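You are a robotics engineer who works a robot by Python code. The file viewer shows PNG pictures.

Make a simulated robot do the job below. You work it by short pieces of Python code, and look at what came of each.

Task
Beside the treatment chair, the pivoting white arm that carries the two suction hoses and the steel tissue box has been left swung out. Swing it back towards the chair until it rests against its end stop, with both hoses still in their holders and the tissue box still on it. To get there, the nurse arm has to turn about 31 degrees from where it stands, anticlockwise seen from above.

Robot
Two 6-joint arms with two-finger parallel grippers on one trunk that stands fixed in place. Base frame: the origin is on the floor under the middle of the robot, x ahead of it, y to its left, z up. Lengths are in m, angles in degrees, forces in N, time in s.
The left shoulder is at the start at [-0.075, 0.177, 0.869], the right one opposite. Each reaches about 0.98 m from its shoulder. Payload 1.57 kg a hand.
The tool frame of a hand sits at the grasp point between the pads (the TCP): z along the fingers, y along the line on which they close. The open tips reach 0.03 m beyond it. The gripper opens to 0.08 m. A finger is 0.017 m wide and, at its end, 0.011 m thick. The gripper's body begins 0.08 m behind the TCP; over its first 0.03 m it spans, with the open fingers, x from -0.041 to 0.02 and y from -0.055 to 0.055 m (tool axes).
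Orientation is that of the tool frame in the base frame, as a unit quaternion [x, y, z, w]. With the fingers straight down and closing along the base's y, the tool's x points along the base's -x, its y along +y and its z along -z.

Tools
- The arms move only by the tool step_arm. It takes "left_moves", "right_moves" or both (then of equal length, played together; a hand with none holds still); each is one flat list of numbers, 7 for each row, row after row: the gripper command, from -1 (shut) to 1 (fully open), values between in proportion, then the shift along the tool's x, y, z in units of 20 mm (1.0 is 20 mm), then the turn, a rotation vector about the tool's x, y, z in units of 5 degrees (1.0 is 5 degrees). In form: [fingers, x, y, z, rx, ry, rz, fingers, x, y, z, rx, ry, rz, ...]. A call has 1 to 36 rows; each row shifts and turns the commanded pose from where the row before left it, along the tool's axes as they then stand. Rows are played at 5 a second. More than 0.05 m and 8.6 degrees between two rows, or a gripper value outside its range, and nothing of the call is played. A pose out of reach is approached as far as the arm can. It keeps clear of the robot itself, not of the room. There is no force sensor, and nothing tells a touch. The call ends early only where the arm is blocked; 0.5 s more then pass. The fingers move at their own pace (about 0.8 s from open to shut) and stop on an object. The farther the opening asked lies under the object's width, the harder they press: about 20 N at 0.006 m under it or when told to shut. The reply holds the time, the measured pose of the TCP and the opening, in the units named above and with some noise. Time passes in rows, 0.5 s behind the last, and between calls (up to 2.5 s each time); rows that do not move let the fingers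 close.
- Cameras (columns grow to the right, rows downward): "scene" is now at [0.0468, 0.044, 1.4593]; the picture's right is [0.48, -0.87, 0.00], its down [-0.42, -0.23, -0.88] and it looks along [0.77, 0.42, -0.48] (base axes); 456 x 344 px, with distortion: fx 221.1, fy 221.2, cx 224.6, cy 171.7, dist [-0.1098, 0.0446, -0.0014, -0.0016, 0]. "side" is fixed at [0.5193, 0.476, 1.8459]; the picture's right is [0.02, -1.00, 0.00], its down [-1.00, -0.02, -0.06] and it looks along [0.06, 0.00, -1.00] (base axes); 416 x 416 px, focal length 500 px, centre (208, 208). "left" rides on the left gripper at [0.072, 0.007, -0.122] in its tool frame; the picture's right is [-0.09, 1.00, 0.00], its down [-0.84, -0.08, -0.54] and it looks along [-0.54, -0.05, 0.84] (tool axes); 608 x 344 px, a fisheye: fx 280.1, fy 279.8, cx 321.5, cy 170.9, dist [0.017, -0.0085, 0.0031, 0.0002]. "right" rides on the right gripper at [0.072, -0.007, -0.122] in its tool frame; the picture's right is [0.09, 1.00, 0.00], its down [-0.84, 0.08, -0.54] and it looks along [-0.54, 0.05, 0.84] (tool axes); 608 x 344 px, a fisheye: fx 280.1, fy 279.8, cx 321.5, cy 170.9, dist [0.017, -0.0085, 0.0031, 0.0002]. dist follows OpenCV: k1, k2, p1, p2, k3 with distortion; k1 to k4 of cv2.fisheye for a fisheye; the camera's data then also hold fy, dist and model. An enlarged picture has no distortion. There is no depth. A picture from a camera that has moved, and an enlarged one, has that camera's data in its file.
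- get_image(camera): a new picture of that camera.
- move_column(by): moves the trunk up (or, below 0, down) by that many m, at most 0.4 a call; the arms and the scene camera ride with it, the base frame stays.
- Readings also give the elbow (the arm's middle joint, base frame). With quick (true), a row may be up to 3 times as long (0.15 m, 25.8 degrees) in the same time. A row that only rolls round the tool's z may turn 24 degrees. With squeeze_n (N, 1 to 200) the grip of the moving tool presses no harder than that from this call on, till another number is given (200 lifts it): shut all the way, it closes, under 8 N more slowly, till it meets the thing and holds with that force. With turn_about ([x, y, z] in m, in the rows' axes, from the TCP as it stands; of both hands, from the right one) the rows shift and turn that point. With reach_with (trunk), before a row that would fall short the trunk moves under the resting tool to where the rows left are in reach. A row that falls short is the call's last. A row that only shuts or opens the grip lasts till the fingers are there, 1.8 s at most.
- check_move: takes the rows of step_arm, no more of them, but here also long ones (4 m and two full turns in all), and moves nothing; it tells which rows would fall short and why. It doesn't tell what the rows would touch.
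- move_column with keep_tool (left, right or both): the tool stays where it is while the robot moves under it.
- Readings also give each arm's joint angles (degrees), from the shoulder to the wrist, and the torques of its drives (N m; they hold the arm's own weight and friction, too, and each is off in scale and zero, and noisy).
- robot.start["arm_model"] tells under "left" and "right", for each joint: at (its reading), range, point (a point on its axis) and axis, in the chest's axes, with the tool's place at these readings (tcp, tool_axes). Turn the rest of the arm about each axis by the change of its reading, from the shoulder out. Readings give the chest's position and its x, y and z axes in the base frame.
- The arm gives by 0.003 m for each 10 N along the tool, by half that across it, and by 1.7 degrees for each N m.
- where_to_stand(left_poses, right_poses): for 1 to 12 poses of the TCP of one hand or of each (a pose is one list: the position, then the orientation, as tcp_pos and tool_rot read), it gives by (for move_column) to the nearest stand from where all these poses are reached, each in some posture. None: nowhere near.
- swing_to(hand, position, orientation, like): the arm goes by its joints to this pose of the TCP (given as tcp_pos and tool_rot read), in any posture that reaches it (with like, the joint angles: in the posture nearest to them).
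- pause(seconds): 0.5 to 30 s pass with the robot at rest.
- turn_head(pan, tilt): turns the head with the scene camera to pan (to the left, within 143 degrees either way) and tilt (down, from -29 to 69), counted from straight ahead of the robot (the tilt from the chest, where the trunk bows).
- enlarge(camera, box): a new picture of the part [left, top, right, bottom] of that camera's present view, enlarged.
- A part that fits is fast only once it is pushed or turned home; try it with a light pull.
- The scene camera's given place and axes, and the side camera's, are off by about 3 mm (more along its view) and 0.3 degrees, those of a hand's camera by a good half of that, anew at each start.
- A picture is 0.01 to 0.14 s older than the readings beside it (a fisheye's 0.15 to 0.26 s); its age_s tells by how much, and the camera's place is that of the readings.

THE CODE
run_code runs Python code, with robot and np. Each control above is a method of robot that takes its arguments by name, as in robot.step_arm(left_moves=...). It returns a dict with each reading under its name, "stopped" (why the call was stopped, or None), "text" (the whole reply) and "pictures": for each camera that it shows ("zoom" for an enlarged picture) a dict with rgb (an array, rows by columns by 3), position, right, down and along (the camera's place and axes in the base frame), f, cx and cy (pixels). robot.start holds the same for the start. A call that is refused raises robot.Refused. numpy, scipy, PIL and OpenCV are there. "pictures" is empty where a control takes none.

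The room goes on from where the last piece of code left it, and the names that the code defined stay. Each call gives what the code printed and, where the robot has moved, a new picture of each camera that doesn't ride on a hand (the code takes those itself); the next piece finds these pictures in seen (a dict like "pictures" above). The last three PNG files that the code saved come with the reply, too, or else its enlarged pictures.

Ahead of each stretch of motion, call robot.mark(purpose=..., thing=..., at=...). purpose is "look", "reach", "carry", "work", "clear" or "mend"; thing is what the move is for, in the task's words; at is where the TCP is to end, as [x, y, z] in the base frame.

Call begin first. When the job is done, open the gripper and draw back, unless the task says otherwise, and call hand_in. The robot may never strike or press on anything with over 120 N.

Request:
begin()

```text
The code runs in /workdir/runs/start0.
time_s: 0.0
left_tcp_pos: [0.3214, 0.4514, 1.0194]
left_tool_rot: [0.0, 1.0, 0.0, 0.0]
left_width: 0.0799
left_joint angles: [41.0, 2.9, 0.0, 71.7, 7.5, 81.4, -41.6]
left_joint torques: [0.64, -12.6, -0.81, -11.73, -0.08, -0.09, -0.11]
left_elbow: [0.0038, 0.1858, 1.2022]
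right_tcp_pos: [0.4926, 0.0319, 1.0217]
right_tool_rot: [0.001, 1.0, 0.0, 0.0]
right_width: 0.0801
right_joint angles: [-23.2, 28.2, 0.0, 56.6, -4.6, 79.5, 23.6]
right_joint torques: [-1.8, -20.49, -1.4, -10.47, 0.42, -0.12, 0.32]
right_elbow: [0.1296, -0.1112, 1.1366]
trunk travel left (down, up): [-0.15, 0.178]
chest position: [-0.1041, -0.0004, 0.8754]
chest axes: [[0.9802, 0.0004, -0.198], [-0.0004, 1.0, 0.0], [0.198, 0.0001, 0.9802]]
head pan, tilt: [28.9, 28.8]
at 0 s; pictures: scene, side
```

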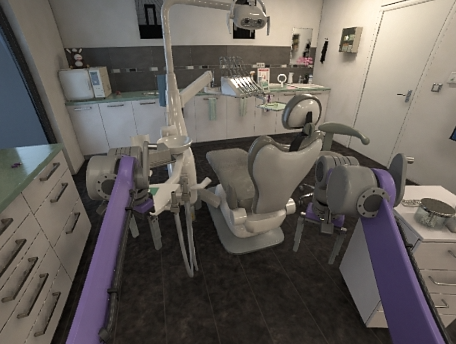

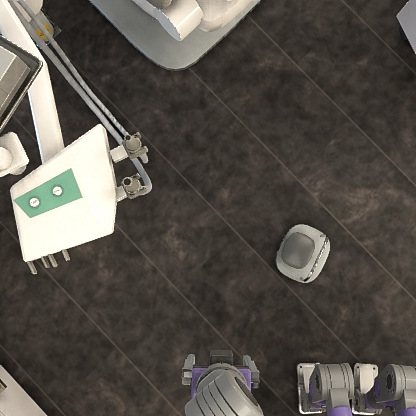

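```python
from PIL import Image
import json
print(robot.start.keys())
print(robot.start['arm_model'])
for k,v in robot.start['pictures'].items():
    print(k,{a:(b if a!='rgb' else b.shape) for a,b in v.items()})
def save(p,name,s=1):
    im=Image.fromarray(p['rgb'].astype(np.uint8))
    if s!=1: im=im.resize((int(im.width*s),int(im.height*s)),Image.LANCZOS)
    im.save(name)
z1=robot.enlarge(camera='scene',box=[120,110,250,240])['pictures']['zoom']
z2=robot.enlarge(camera='side',box=[0,0,200,300])['pictures']['zoom']
print({a:(b if a!='rgb' else b.shape) for a,b in z1.items()})
print({a:(b if a!='rgb' else b.shape) for a,b in z2.items()})
save(z1,'z1.png',2);save(z2,'z2.png',2); save(robot.start['pictures']['scene'],'s.png',3)
```

```text
dict_keys(['stopped', 'text', 'time_s', 'left_tcp_pos', 'left_tool_rot', 'left_width', 'left_joint angles', 'left_joint torques', 'left_elbow', 'right_tcp_pos', 'right_tool_rot', 'right_width', 'right_joint angles', 'right_joint torques', 'right_elbow', 'trunk travel left (down, up)', 'chest position', 'chest axes', 'head pan, tilt', 'pictures', 'arm_model'])
{'left': {'at': [41.02, 2.93, 0.0, 71.69, 7.54, 81.39, -41.56], 'range': [[-129.0, 129.0], [-52.0, 84.0], [0.0, 0.0], [28.0, 167.0], [-164.0, 164.0], [-115.0, 115.0], [-172.0, 172.0]], 'point': [[0.03, 0.1766, -0.1619], [0.03, 0.1766, 0.0], [0.034, 0.18, 0.1028], [0.0432, 0.1881, 0.3428], [0.2702, 0.3855, 0.4423], [0.3456, 0.4511, 0.4423], [0.3585, 0.4511, 0.3786]], 'axis': [[0.0, 0.0, 1.0], [0.0, 0.0, 0.0], [0.0, 0.0, 0.0], [0.0, 0.0, 0.0], [-0.7545, -0.6563, 0.0], [-0.6506, 0.748, -0.1312], [-0.1981, -0.0004, 0.9802]], 'slides': [False, False, False, False, False, False, False], 'tcp': [0.3892, 0.4512, 0.2266], 'tool_axes': [[-0.9802, -0.0004, -0.1981], [-0.0005, 1.0, 0.0003],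 [0.1981, 0.0004, -0.9802]]}, 'right': {'at': [-23.25, 28.19, 0.0, 56.59, -4.56, 79.51, 23.65], 'range': [[-129.0, 129.0], [-52.0, 84.0], [0.0, 0.0], [28.0, 167.0], [-164.0, 164.0], [-115.0, 115.0], [-172.0, 172.0]], 'point': [[0.03, -0.1766, -0.1619], [0.03, -0.1766, 0.0], [0.0747, -0.1574, 0.0907], [0.179, -0.1126, 0.3025], [0.4219, -0.0082, 0.4769], [0.5138, 0.0313, 0.4769], [0.5267, 0.0313, 0.4132]], 'axis': [[0.0, 0.0, -1.0], [0.0, 0.0, 0.0], [0.0, 0.0, 0.0], [0.0, 0.0, 0.0], [0.9188, 0.3947, 0.0], [-0.3934, 0.9159, -0.0795], [0.1981, 0.0, -0.9802]], 'slides': [False, False, False, False, False, False, False], 'tcp': [0.5574, 0.0313, 0.2613], 'tool_axes': [[-0.9802, -0.0003, -0.1981], [-0.0003, 1.0, 0.0], [0.1981, 0.0, -0.9802]]}}
scene {'position': array([0.0468, 0.044 , 1.4593]), 'right': array([ 0.4842, -0.8749,  0.    ]), 'down': array([-0.4212, -0.2331, -0.8765]), 'along': array([ 0.7668,  0.4244, -0.4815]), 'f': 221.1, 'cx': 224.6, 'cy': 171.7, 'fy': 221.2, 'dist': array([-0.1098,  0.0446, -0.0014, -0.0016,  0.    ]), 'model': 'radial', 'age_s': 0.116, 'rgb': (344, 456, 3)}
right {'position': array([0.4213, 0.0227, 1.1403]), 'right': array([-9.200e-02,  9.958e-01,  3.000e-04]), 'down': array([0.8369, 0.0771, 0.5419]), 'along': array([ 0.5396,  0.0501, -0.8404]), 'f': 280.1, 'cx': 321.5, 'cy': 170.9, 'fy': 279.8, 'dist': array([ 0.017 , -0.0085,  0.0031,  0.0002]), 'model': 'fisheye', 'age_s': 0.155, 'rgb': (344, 608, 3)}
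left {'position': array([0.2517, 0.4594, 1.1414]), 'right': array([ 0.0916,  0.9958, -0.0012]), 'down': array([ 0.8373, -0.0763,  0.5412]), 'along': array([ 0.5389, -0.0505, -0.8408]), 'f': 280.1, 'cx': 321.5, 'cy': 170.9, 'fy': 279.8, 'dist': array([ 0.017 , -0.0085,  0.0031,  0.0002]), 'model': 'fisheye', 'age_s': 0.208, 'rgb': (344, 608, 3)}
side {'position': array([0.5193, 0.476 , 1.8459]), 'right': array([ 0.0186, -0.9998,  0.    ]), 'down': array([-0.998 , -0.0185, -0.0609]), 'along': array([ 0.0609,  0.0011, -0.9981]), 'f': 500.4, 'cx': 208.0, 'cy': 208.0, 'age_s': 0.1, 'rgb': (416, 416, 3)}
{'position': array([0.0468, 0.044 , 1.4593]), 'right': array([ 0.4842, -0.8749,  0.    ]), 'down': array([-0.4212, -0.2331, -0.8765]), 'along': array([ 0.7668,  0.4244, -0.4815]), 'f': 572.4, 'cx': 334.2, 'cy': 163.9, 'age_s': 0.116, 'rgb': (347, 456, 3)}
{'position': array([0.5193, 0.476 , 1.8459]), 'right': array([ 0.0186, -0.9998,  0.    ]), 'down': array([-0.998 , -0.0185, -0.0609]), 'along': array([ 0.0609,  0.0011, -0.9981]), 'f': 693.9, 'cx': 288.4, 'cy': 288.4, 'age_s': 0.1, 'rgb': (416, 416, 3)}
at 0 s; pictures: z1.png, z2.png, s.png
```

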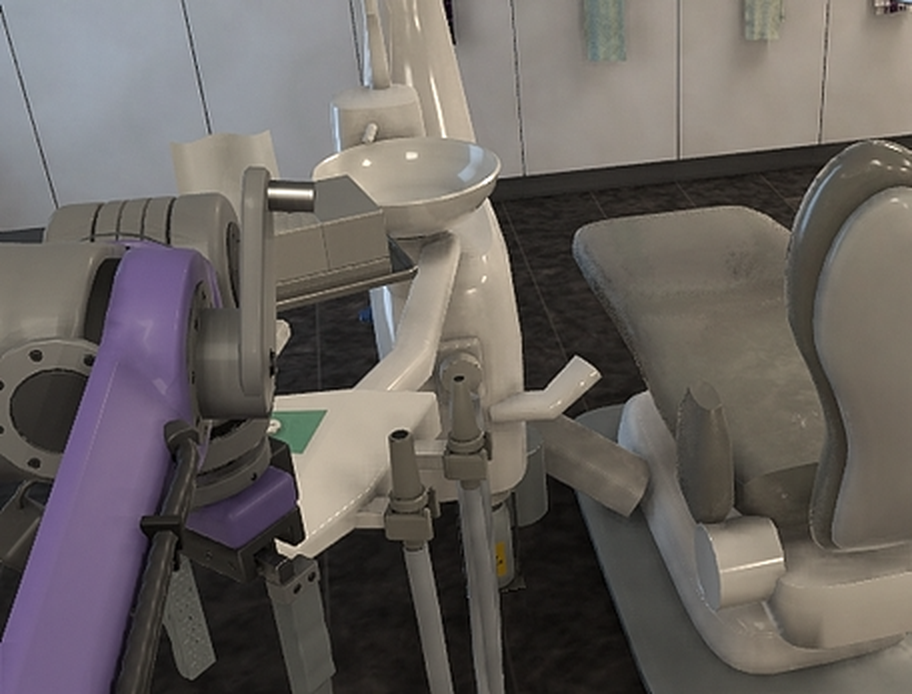

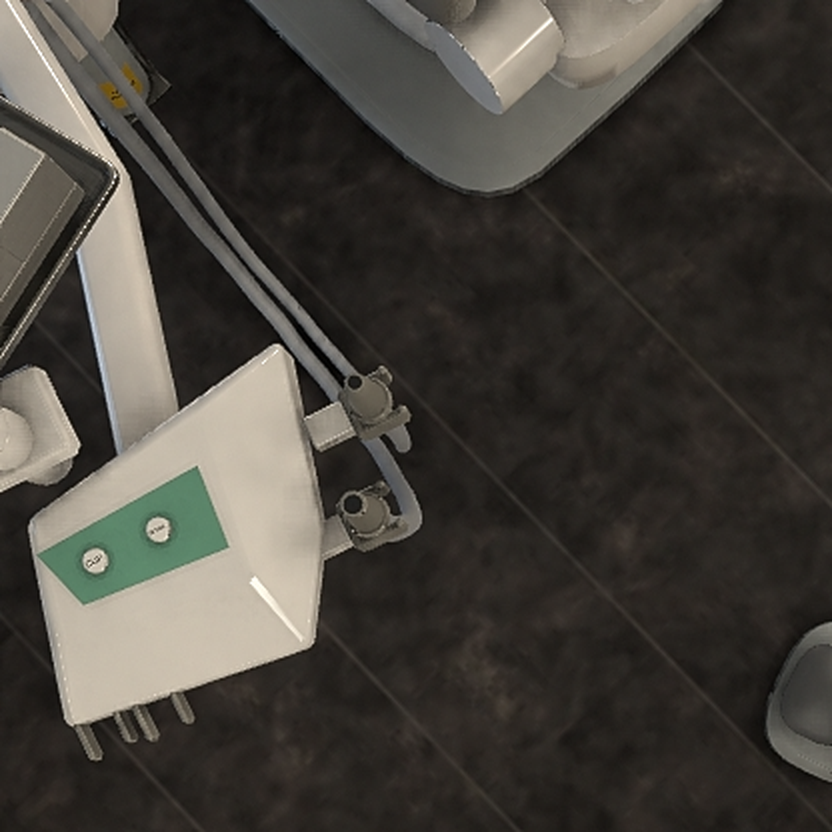

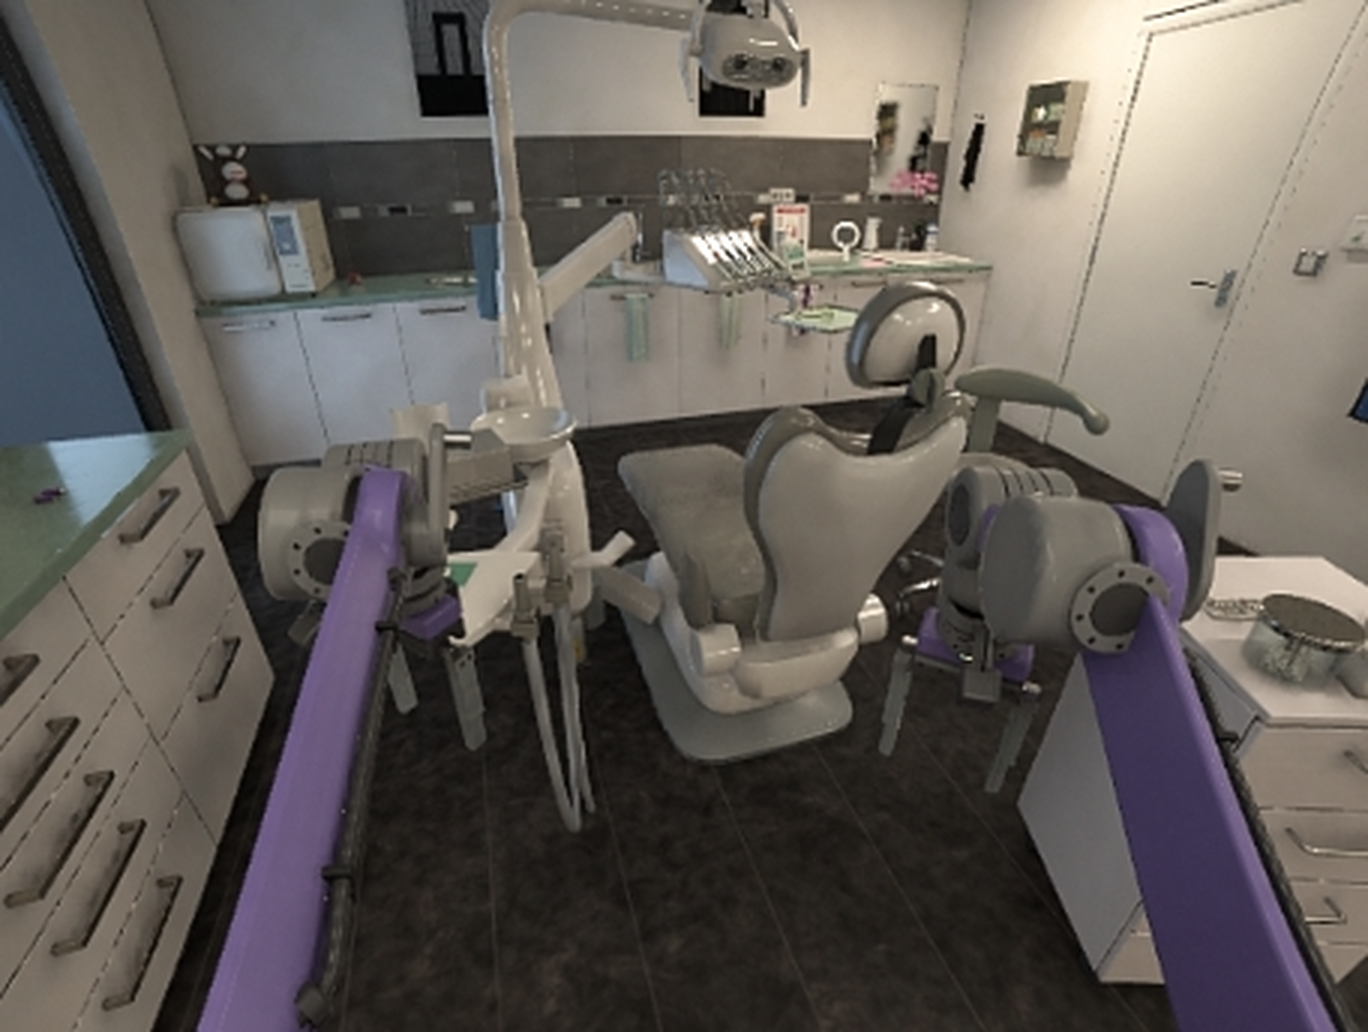

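```python
L0=robot.get_image(camera='left')['pictures']['left']
R0=robot.get_image(camera='right')['pictures']['right']
save(L0,'l.png',2.5);save(R0,'r.png',2.5)
S0=robot.get_image(camera='side')['pictures']['side'];save(S0,'side.png',3)
```

```text
at 0 s; pictures: l.png, r.png, side.png
```

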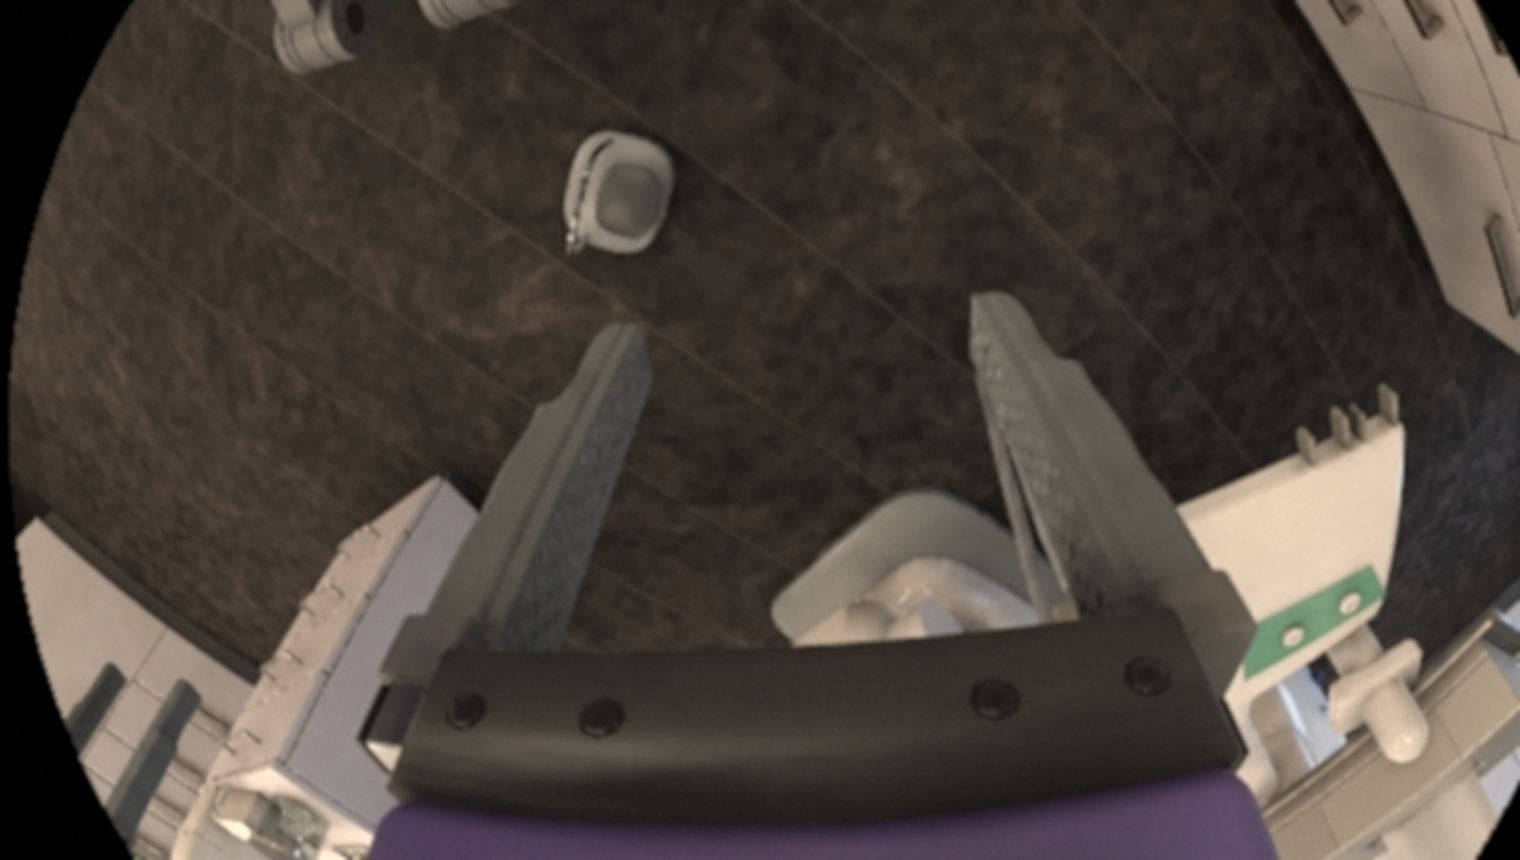

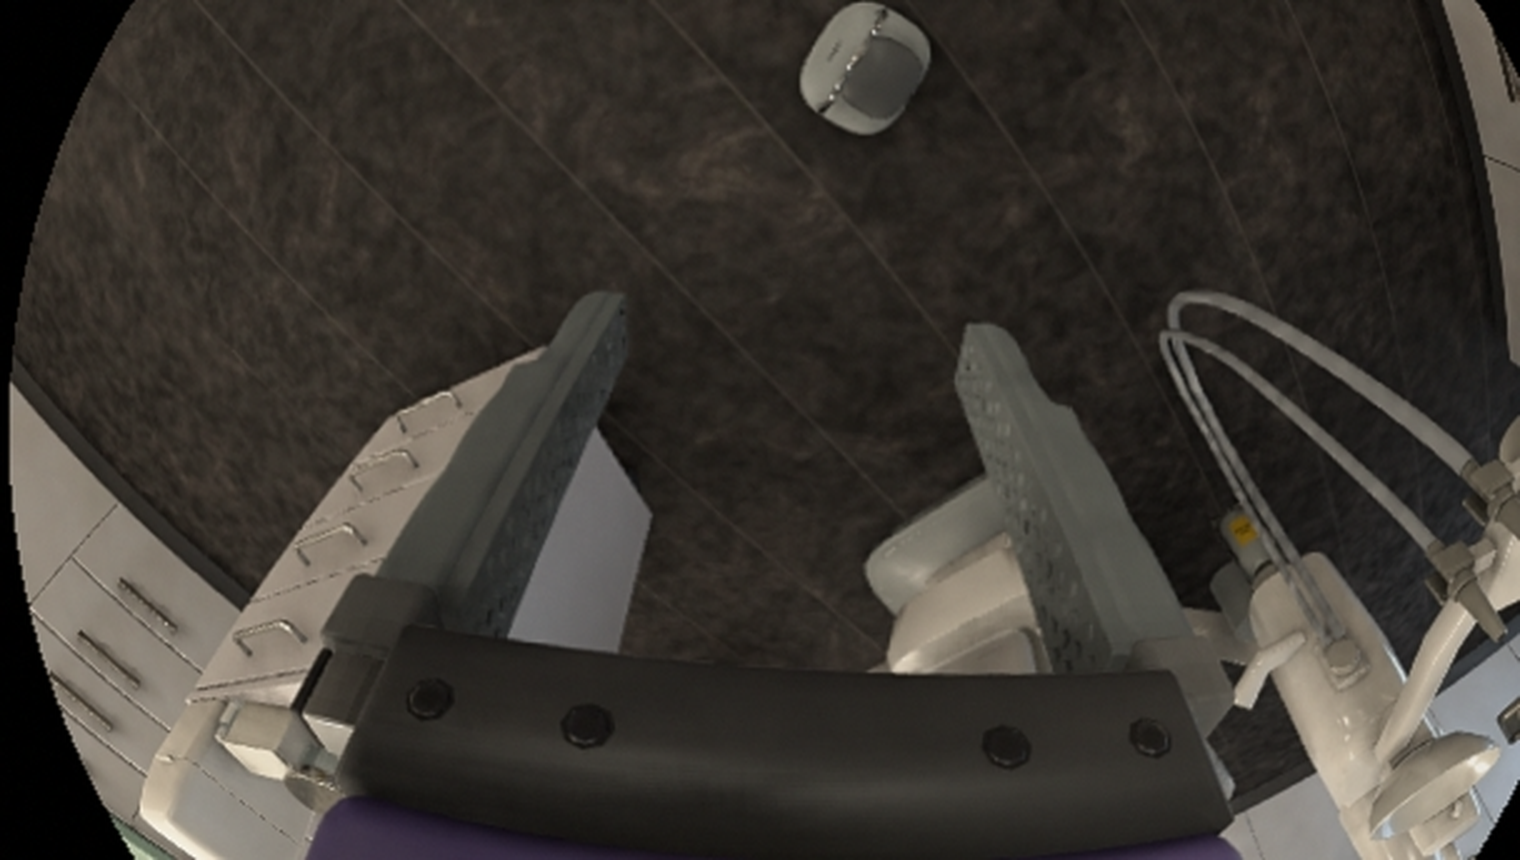

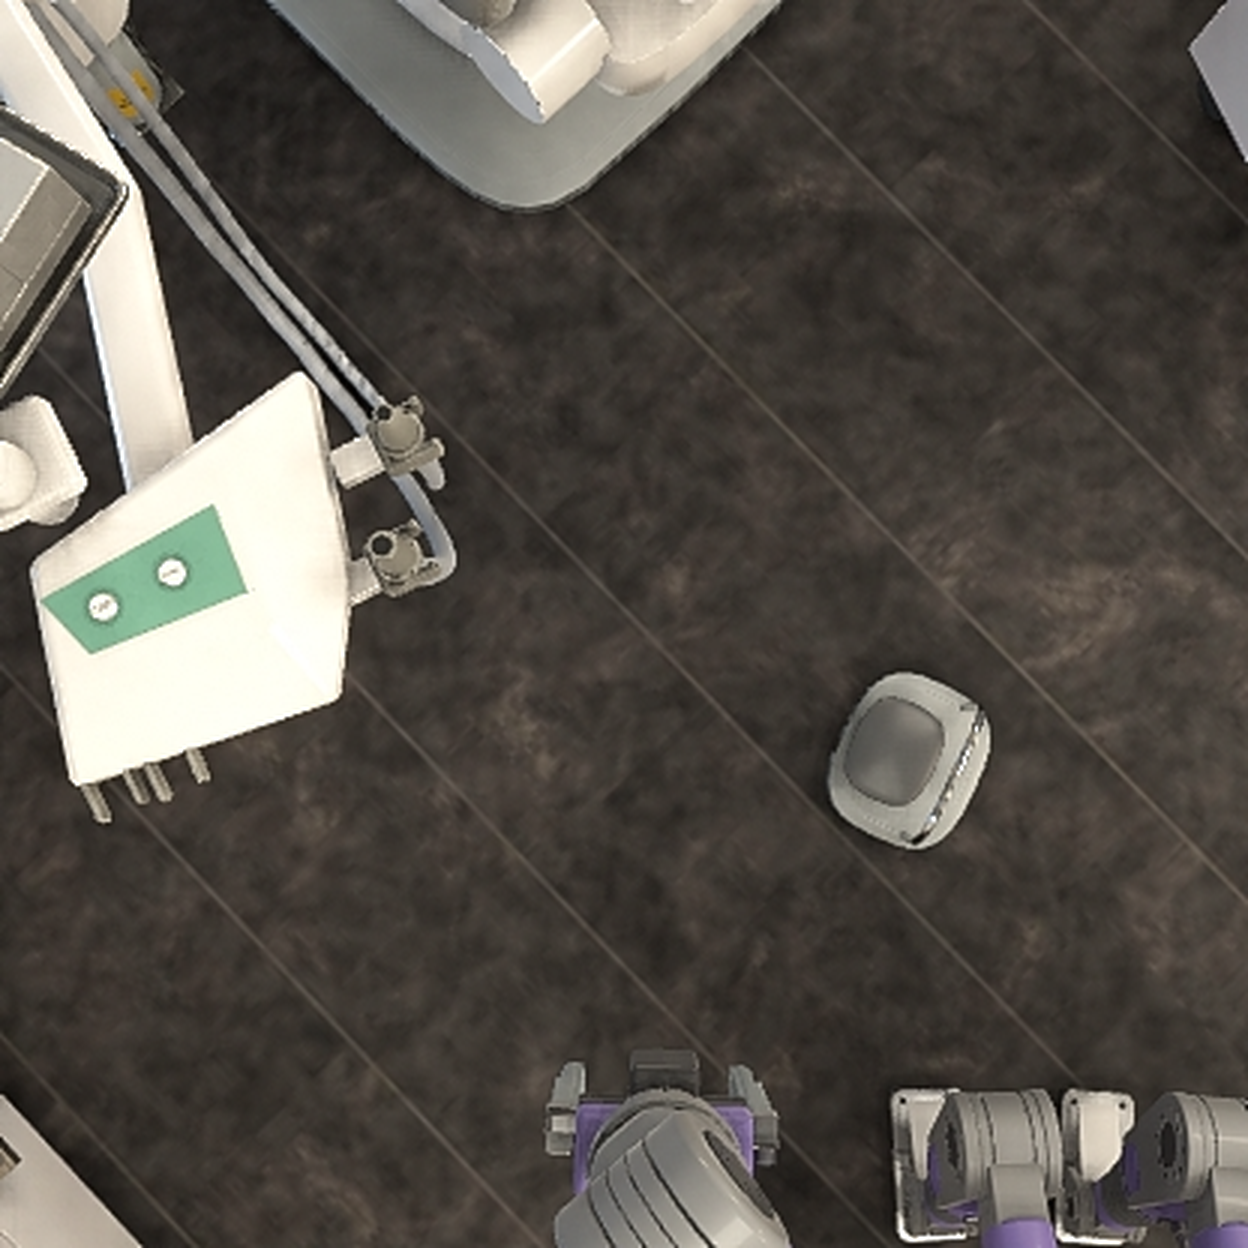

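```python
import cv2
from scipy.spatial.transform import Rotation as Rot
def ray(p,u,v):
    fx=p['f'];fy=p.get('fy',fx)
    K=np.array([[fx,0,p['cx']],[0,fy,p['cy']],[0,0,1.]])
    pt=np.array([[[u,v]]],float)
    m=p.get('model')
    if m=='fisheye':
        xd=(u-p['cx'])/fx; yd=(v-p['cy'])/fy
        rd=np.hypot(xd,yd); th=rd;k=p['dist']
        for i in range(30):
            th=rd/(1+k[0]*th**2+k[1]*th**4+k[2]*th**6+k[3]*th**8)
        d=np.array([np.sin(th)*xd/rd,np.sin(th)*yd/rd,np.cos(th)])
    elif m=='radial':
        x,y=cv2.undistortPoints(pt,K,np.array(p['dist']))[0,0]; d=np.array([x,y,1])
    else: d=np.array([(u-p['cx'])/fx,(v-p['cy'])/fy,1])
    w=d[0]*np.array(p['right'])+d[1]*np.array(p['down'])+d[2]*np.array(p['along'])
    return np.array(p['position']),w/np.linalg.norm(w)
def proj(p,P):
    P=np.array(P,float)-p['position']
    c=np.array([P@p['right'],P@p['down'],P@p['along']])
    fx=p['f'];fy=p.get('fy',fx);m=p.get('model')
    if m=='fisheye':
        r=np.hypot(c[0],c[1]);th=np.arctan2(r,c[2]);k=p['dist']
        rd=th*(1+k[0]*th**2+k[1]*th**4+k[2]*th**6+k[3]*th**8)
        x,y=rd*c[0]/r,rd*c[1]/r
    else:
        x,y=c[0]/c[2],c[1]/c[2]
        if m=='radial':
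            k1,k2,p1,p2,k3=p['dist'];r2=x*x+y*y;s=1+k1*r2+k2*r2*r2
            x,y=x*s+2*p1*x*y+p2*(r2+2*x*x),y*s+p1*(r2+2*y*y)+2*p2*x*y
    return np.array([fx*x+p['cx'],fy*y+p['cy']])
def rs(p,u,v,s): return ray(p,(u+.5)/s-.5,(v+.5)/s-.5)
def tri(*rays):
    A=np.zeros((3,3));b=np.zeros(3)
    for o,d in rays:
        M=np.eye(3)-np.outer(d,d);A+=M;b+=M@o
    P=np.linalg.solve(A,b)
    return P.round(4),[round(float(np.linalg.norm(np.cross(P-o,d))),4) for o,d in rays]
def atz(r,z):
    o,d=r;return (o+d*(z-o[2])/d[2]).round(4)
print('nearleft',tri(rs(S0,75,783,3),rs(L0,1402,425,2.5)))
print('cup',tri(rs(S0,103,607,3),rs(L0,1350,603,2.5)))
print('b2',tri(rs(S0,172,571,3),rs(L0,1293,636,2.5),rs(z1,273,426,2)))
print('farright',tri(rs(S0,303,373,3),rs(z1,435,394,2)))
print('nearright',tri(rs(S0,340,697,3),rs(z1,308,556,2)))
print('hose1',tri(rs(z2,352,503,2),rs(z1,401,436,2)))
print('hose2',tri(rs(z2,354,382,2),rs(z1,460,378,2),rs(R0,1500,635,2.5)))
print('prong',tri(rs(S0,103,820,3),rs(L0,1385,386,2.5)))
za=robot.enlarge(camera='scene',box=[150,125,210,185])['pictures']['zoom'];save(za,'za.png',2.5)
zb=robot.enlarge(camera='right',box=[470,200,608,344])['pictures']['zoom'];save(zb,'zb.png',2.5)
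zc=robot.enlarge(camera='left',box=[460,140,608,344])['pictures']['zoom'];save(zc,'zc.png',2.5)
```

```text
nearleft (array([0.4714, 0.8364, 0.8475]), [0.0038, 0.0038])
cup (array([0.5849, 0.8062, 0.8935]), [0.0036, 0.0036])
b2 (array([0.6107, 0.7617, 0.8952]), [0.0059, 0.0029, 0.0066])
farright (array([0.7408, 0.6858, 0.8836]), [0.0043, 0.0043])
nearright (array([0.5348, 0.659 , 0.8495]), [0.0085, 0.0085])
hose1 (array([0.626 , 0.6244, 0.9241]), [0.0053, 0.0053])
hose2 (array([0.7076, 0.6249, 0.9311]), [0.0059, 0.0069, 0.0039])
prong (array([0.4473, 0.8205, 0.8349]), [0.0049, 0.0049])
at 0 s; pictures: za.png, zb.png, zc.png
```

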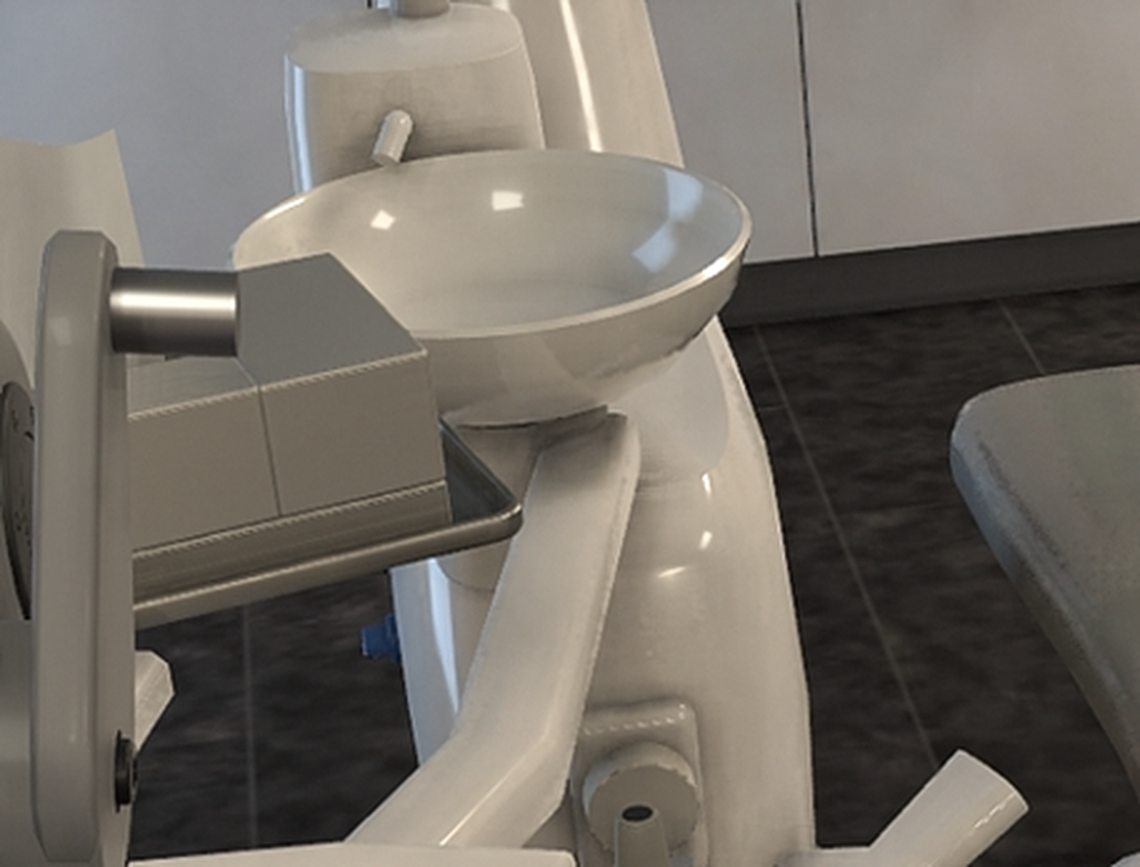

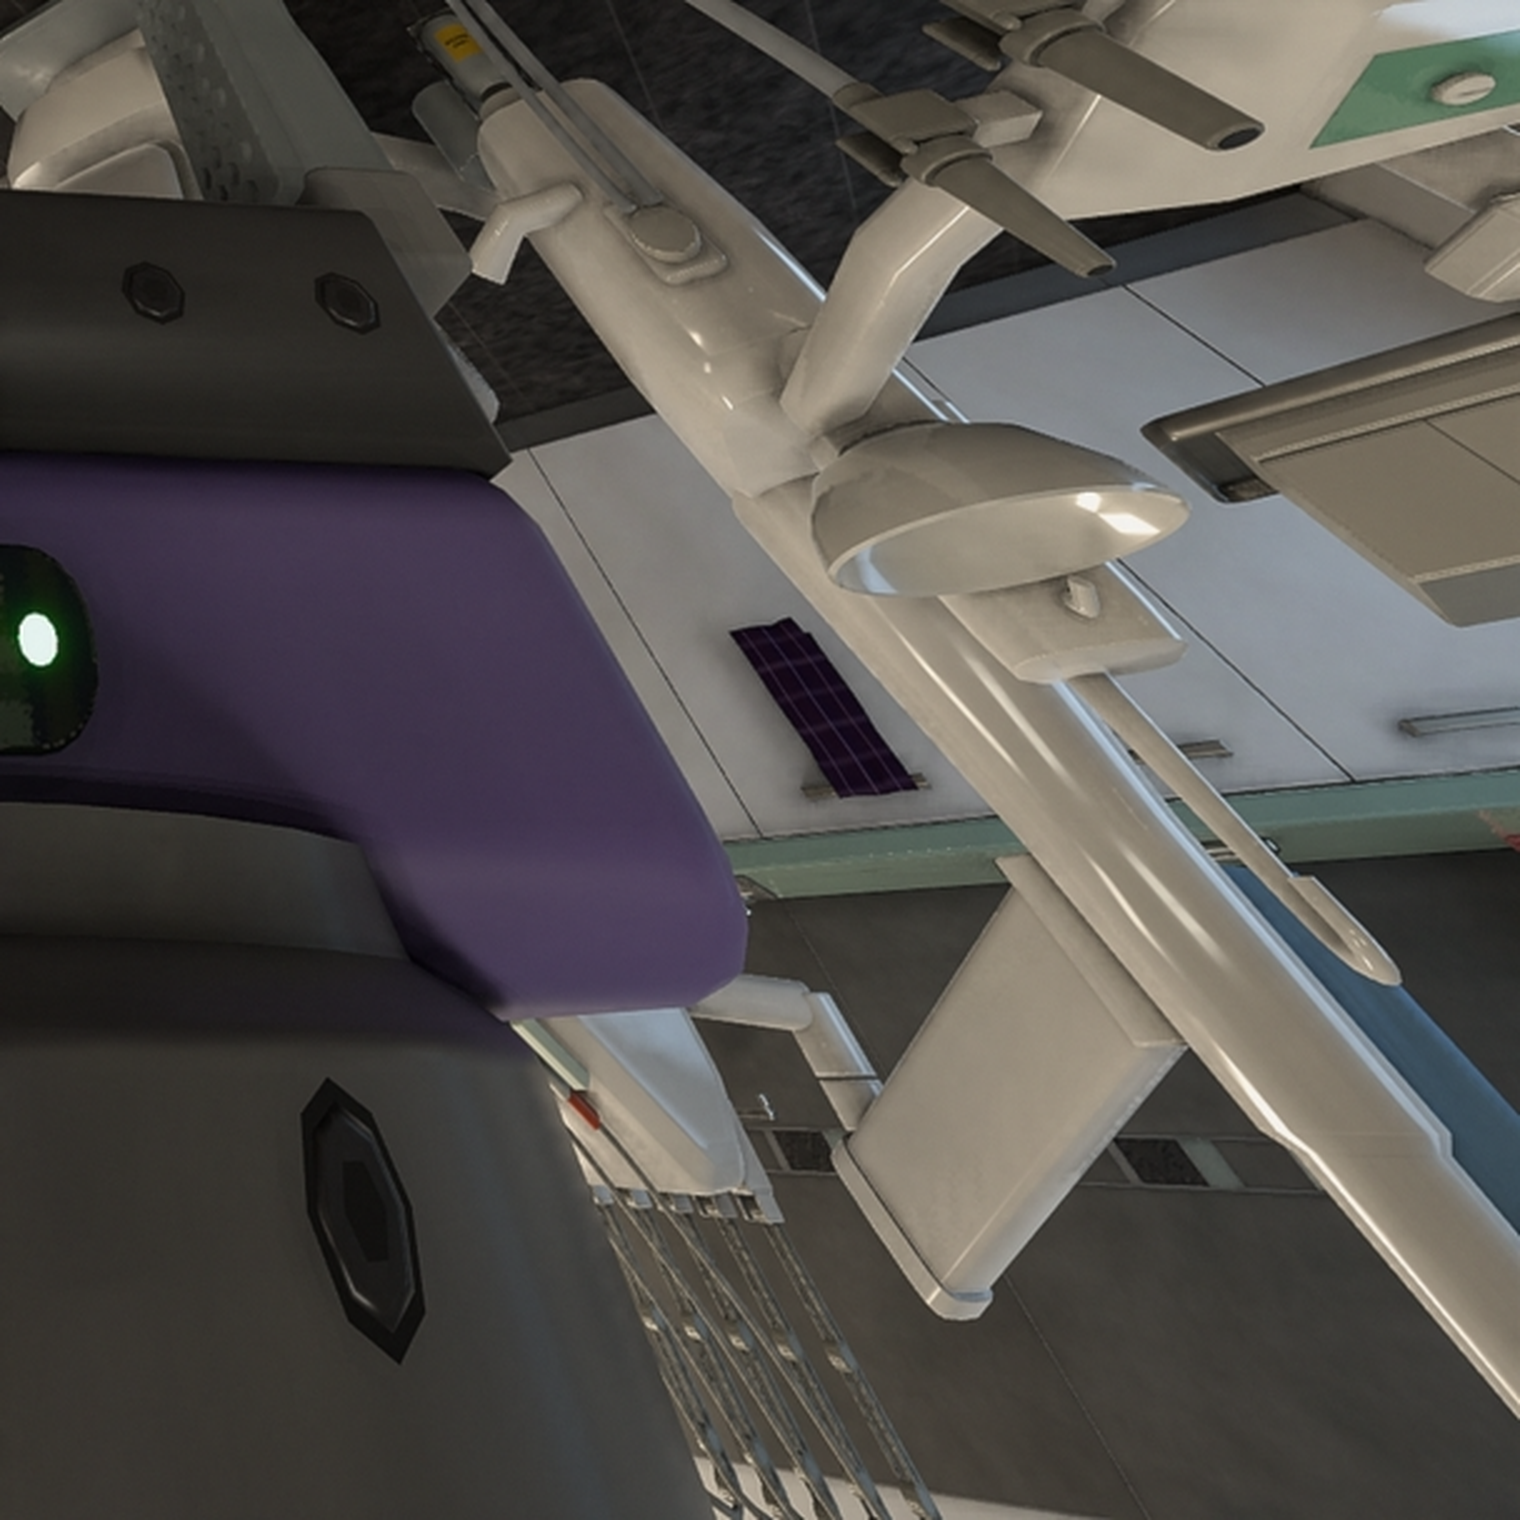

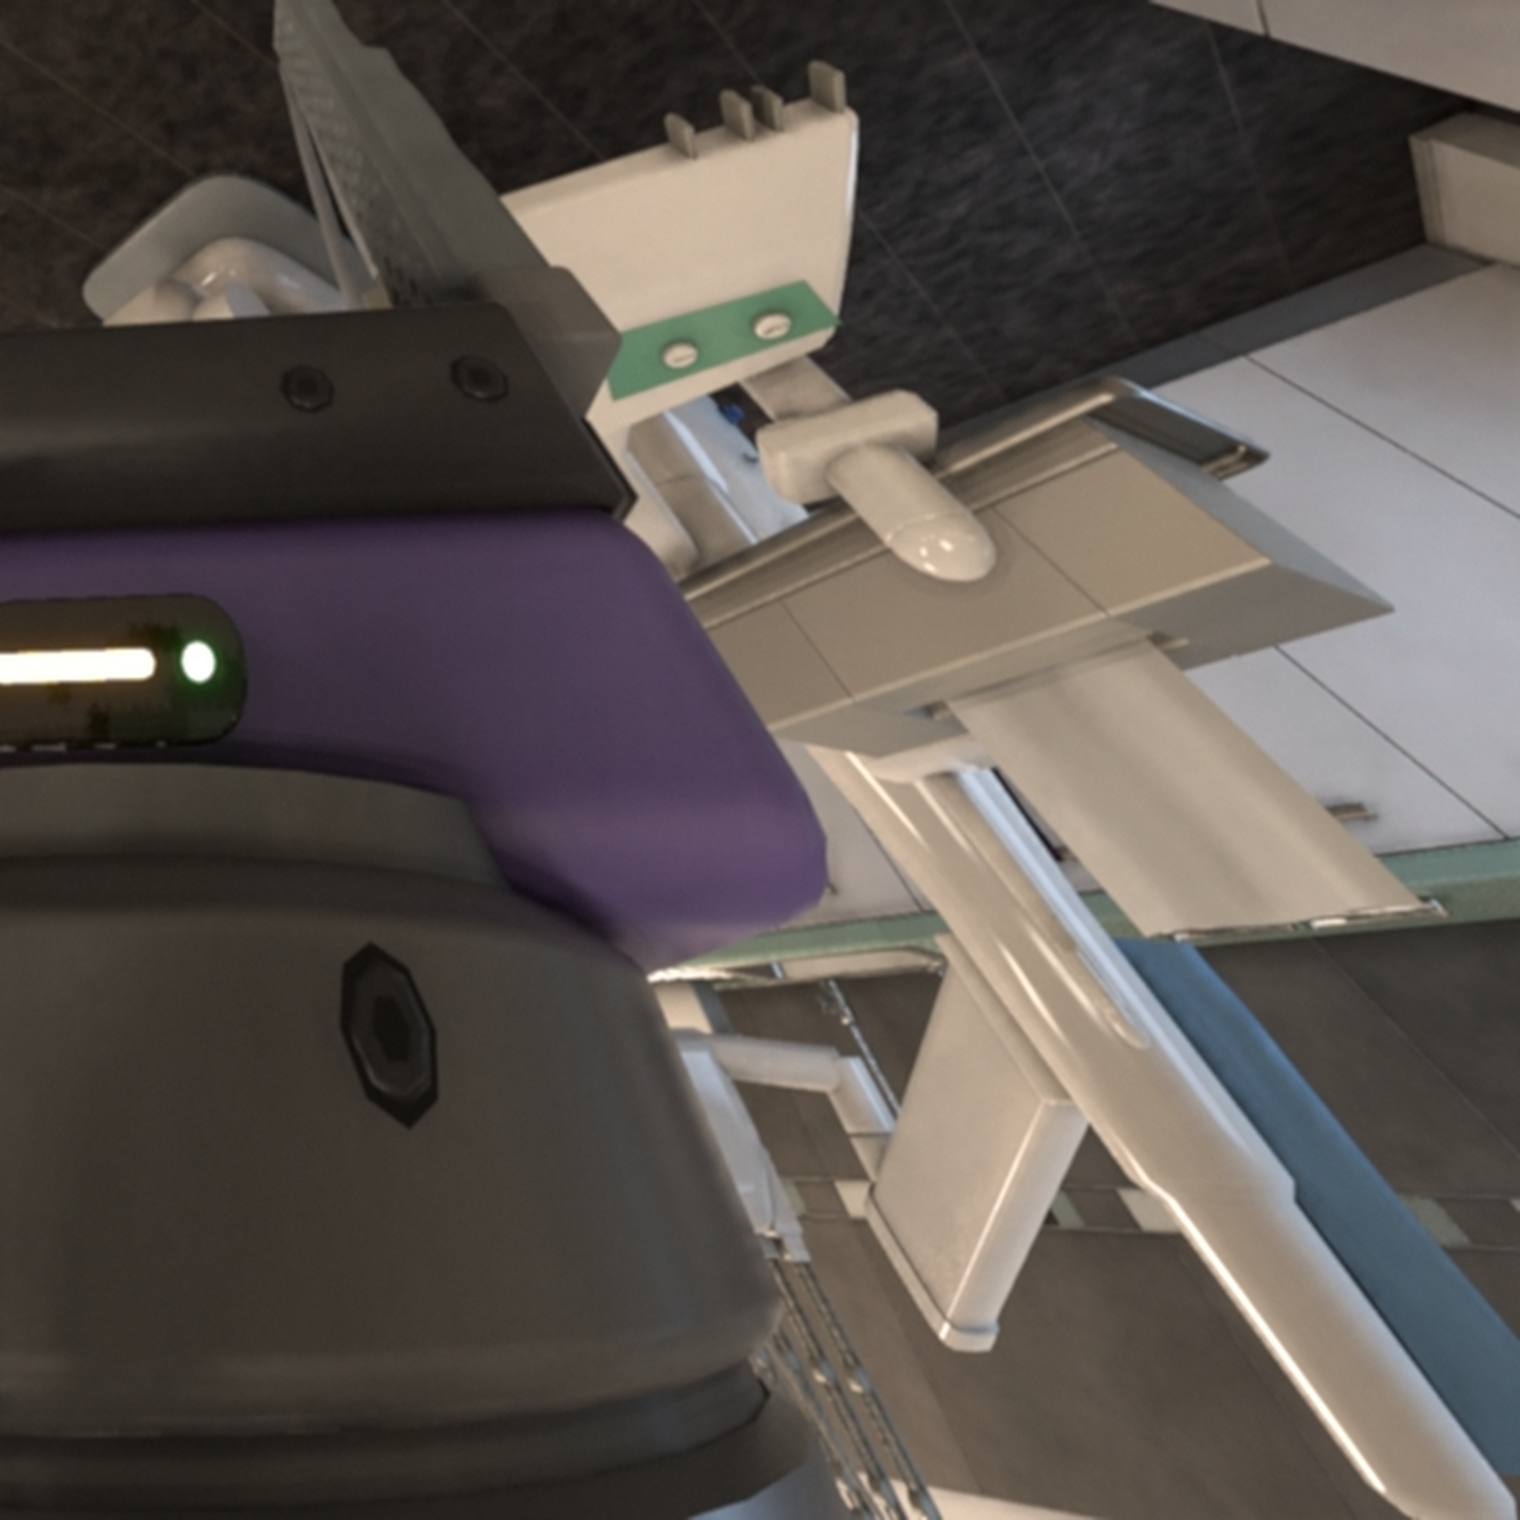

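```python
print('bowl spout',tri(rs(za,385,160,2.5),rs(zb,1075,590,2.5)))
print('root right top',tri(rs(za,628,420,2.5),rs(zb,815,440,2.5)))
print('hose2',tri(rs(z2,354,382,2),rs(za,637,813,2.5),rs(zb,1100,270,2.5)))
print('hose1',tri(rs(z2,352,503,2),rs(z1,401,436,2),rs(zb,1240,138,2.5)))
print('tray corner',tri(rs(z2,118,177,2),rs(za,521,510,2.5),rs(zb,1143,432,2.5)))
print('box top corner',tri(rs(za,427,351,2.5),rs(zb,1413,582,2.5)))
print('b2',tri(rs(z2,159,529,2),rs(zb,1466,90,2.5),rs(zc,680,355,2.5)))
print('cup',tri(rs(z2,95,560,2),rs(zc,772,324,2.5)))
print('green ll',tri(rs(z2,84,604,2),rs(zc,805,281,2.5)))
print('green ul',tri(rs(z2,37,551,2),rs(zc,841,324,2.5)))
print('green ur',tri(rs(z2,198,466,2),rs(zc,613,399,2.5),rs(zb,1311,147,2.5),rs(z1,327,411,2)))
print('knob',tri(rs(z2,-5,437,2),rs(zc,960,555,2.5)))
print('knob block',tri(rs(z2,79,445,2),rs(zc,762,432,2.5)))
print('nearleft',tri(rs(z2,72,722,2),rs(zc,853,112,2.5)))
print('farleft',tri(rs(z2,31,524,2),rs(zc,830,340,2.5)))
print('arm elbow',tri(rs(z2,133,183,2),rs(za,560,745,2.5),rs(zb,893,275,2.5)))
zd=robot.enlarge(camera='side',box=[0,140,140,280])['pictures']['zoom'];save(zd,'zd.png',3)
ze=robot.enlarge(camera='left',box=[510,140,590,260])['pictures']['zoom'];save(ze,'ze.png',2)
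zf=robot.enlarge(camera='right',box=[520,250,590,330])['pictures']['zoom'];save(zf,'zf.png',2)
```

```text
bowl spout (array([1.2477, 1.2171, 0.8873]), [0.0013, 0.0013])
root right top (array([1.2208, 1.0455, 0.78  ]), [0.0012, 0.0012])
hose2 (array([0.707 , 0.6247, 0.9325]), [0.0056, 0.0058, 0.0029])
hose1 (array([0.6272, 0.6255, 0.9199]), [0.0055, 0.0057, 0.0022])
tray corner (array([0.8423, 0.7836, 0.942 ]), [0.0078, 0.0082, 0.0056])
box top corner (array([0.8322, 0.8062, 1.0101]), [0.0029, 0.0029])
b2 (array([0.6087, 0.7635, 0.8929]), [0.0041, 0.0021, 0.0023])
cup (array([0.5851, 0.8067, 0.8926]), [0.0032, 0.0032])
green ll (array([0.555 , 0.8144, 0.8887]), [0.0034, 0.0034])
green ul (array([0.5907, 0.8477, 0.8912]), [0.003, 0.003])
green ur (array([0.6537, 0.7377, 0.8931]), [0.005, 0.0021, 0.0013, 0.0061])
knob (array([0.6518, 0.8445, 0.9846]), [0.002, 0.002])
knob block (array([0.6606, 0.8152, 0.9124]), [0.0014, 0.0014])
nearleft (array([0.472 , 0.8343, 0.8487]), [0.0031, 0.0031])
farleft (array([0.6097, 0.8539, 0.8877]), [0.0031, 0.0031])
arm elbow (array([0.8843, 0.8149, 0.8139]), [0.0098, 0.0057, 0.006])
at 0 s; pictures: zd.png, ze.png, zf.png
```

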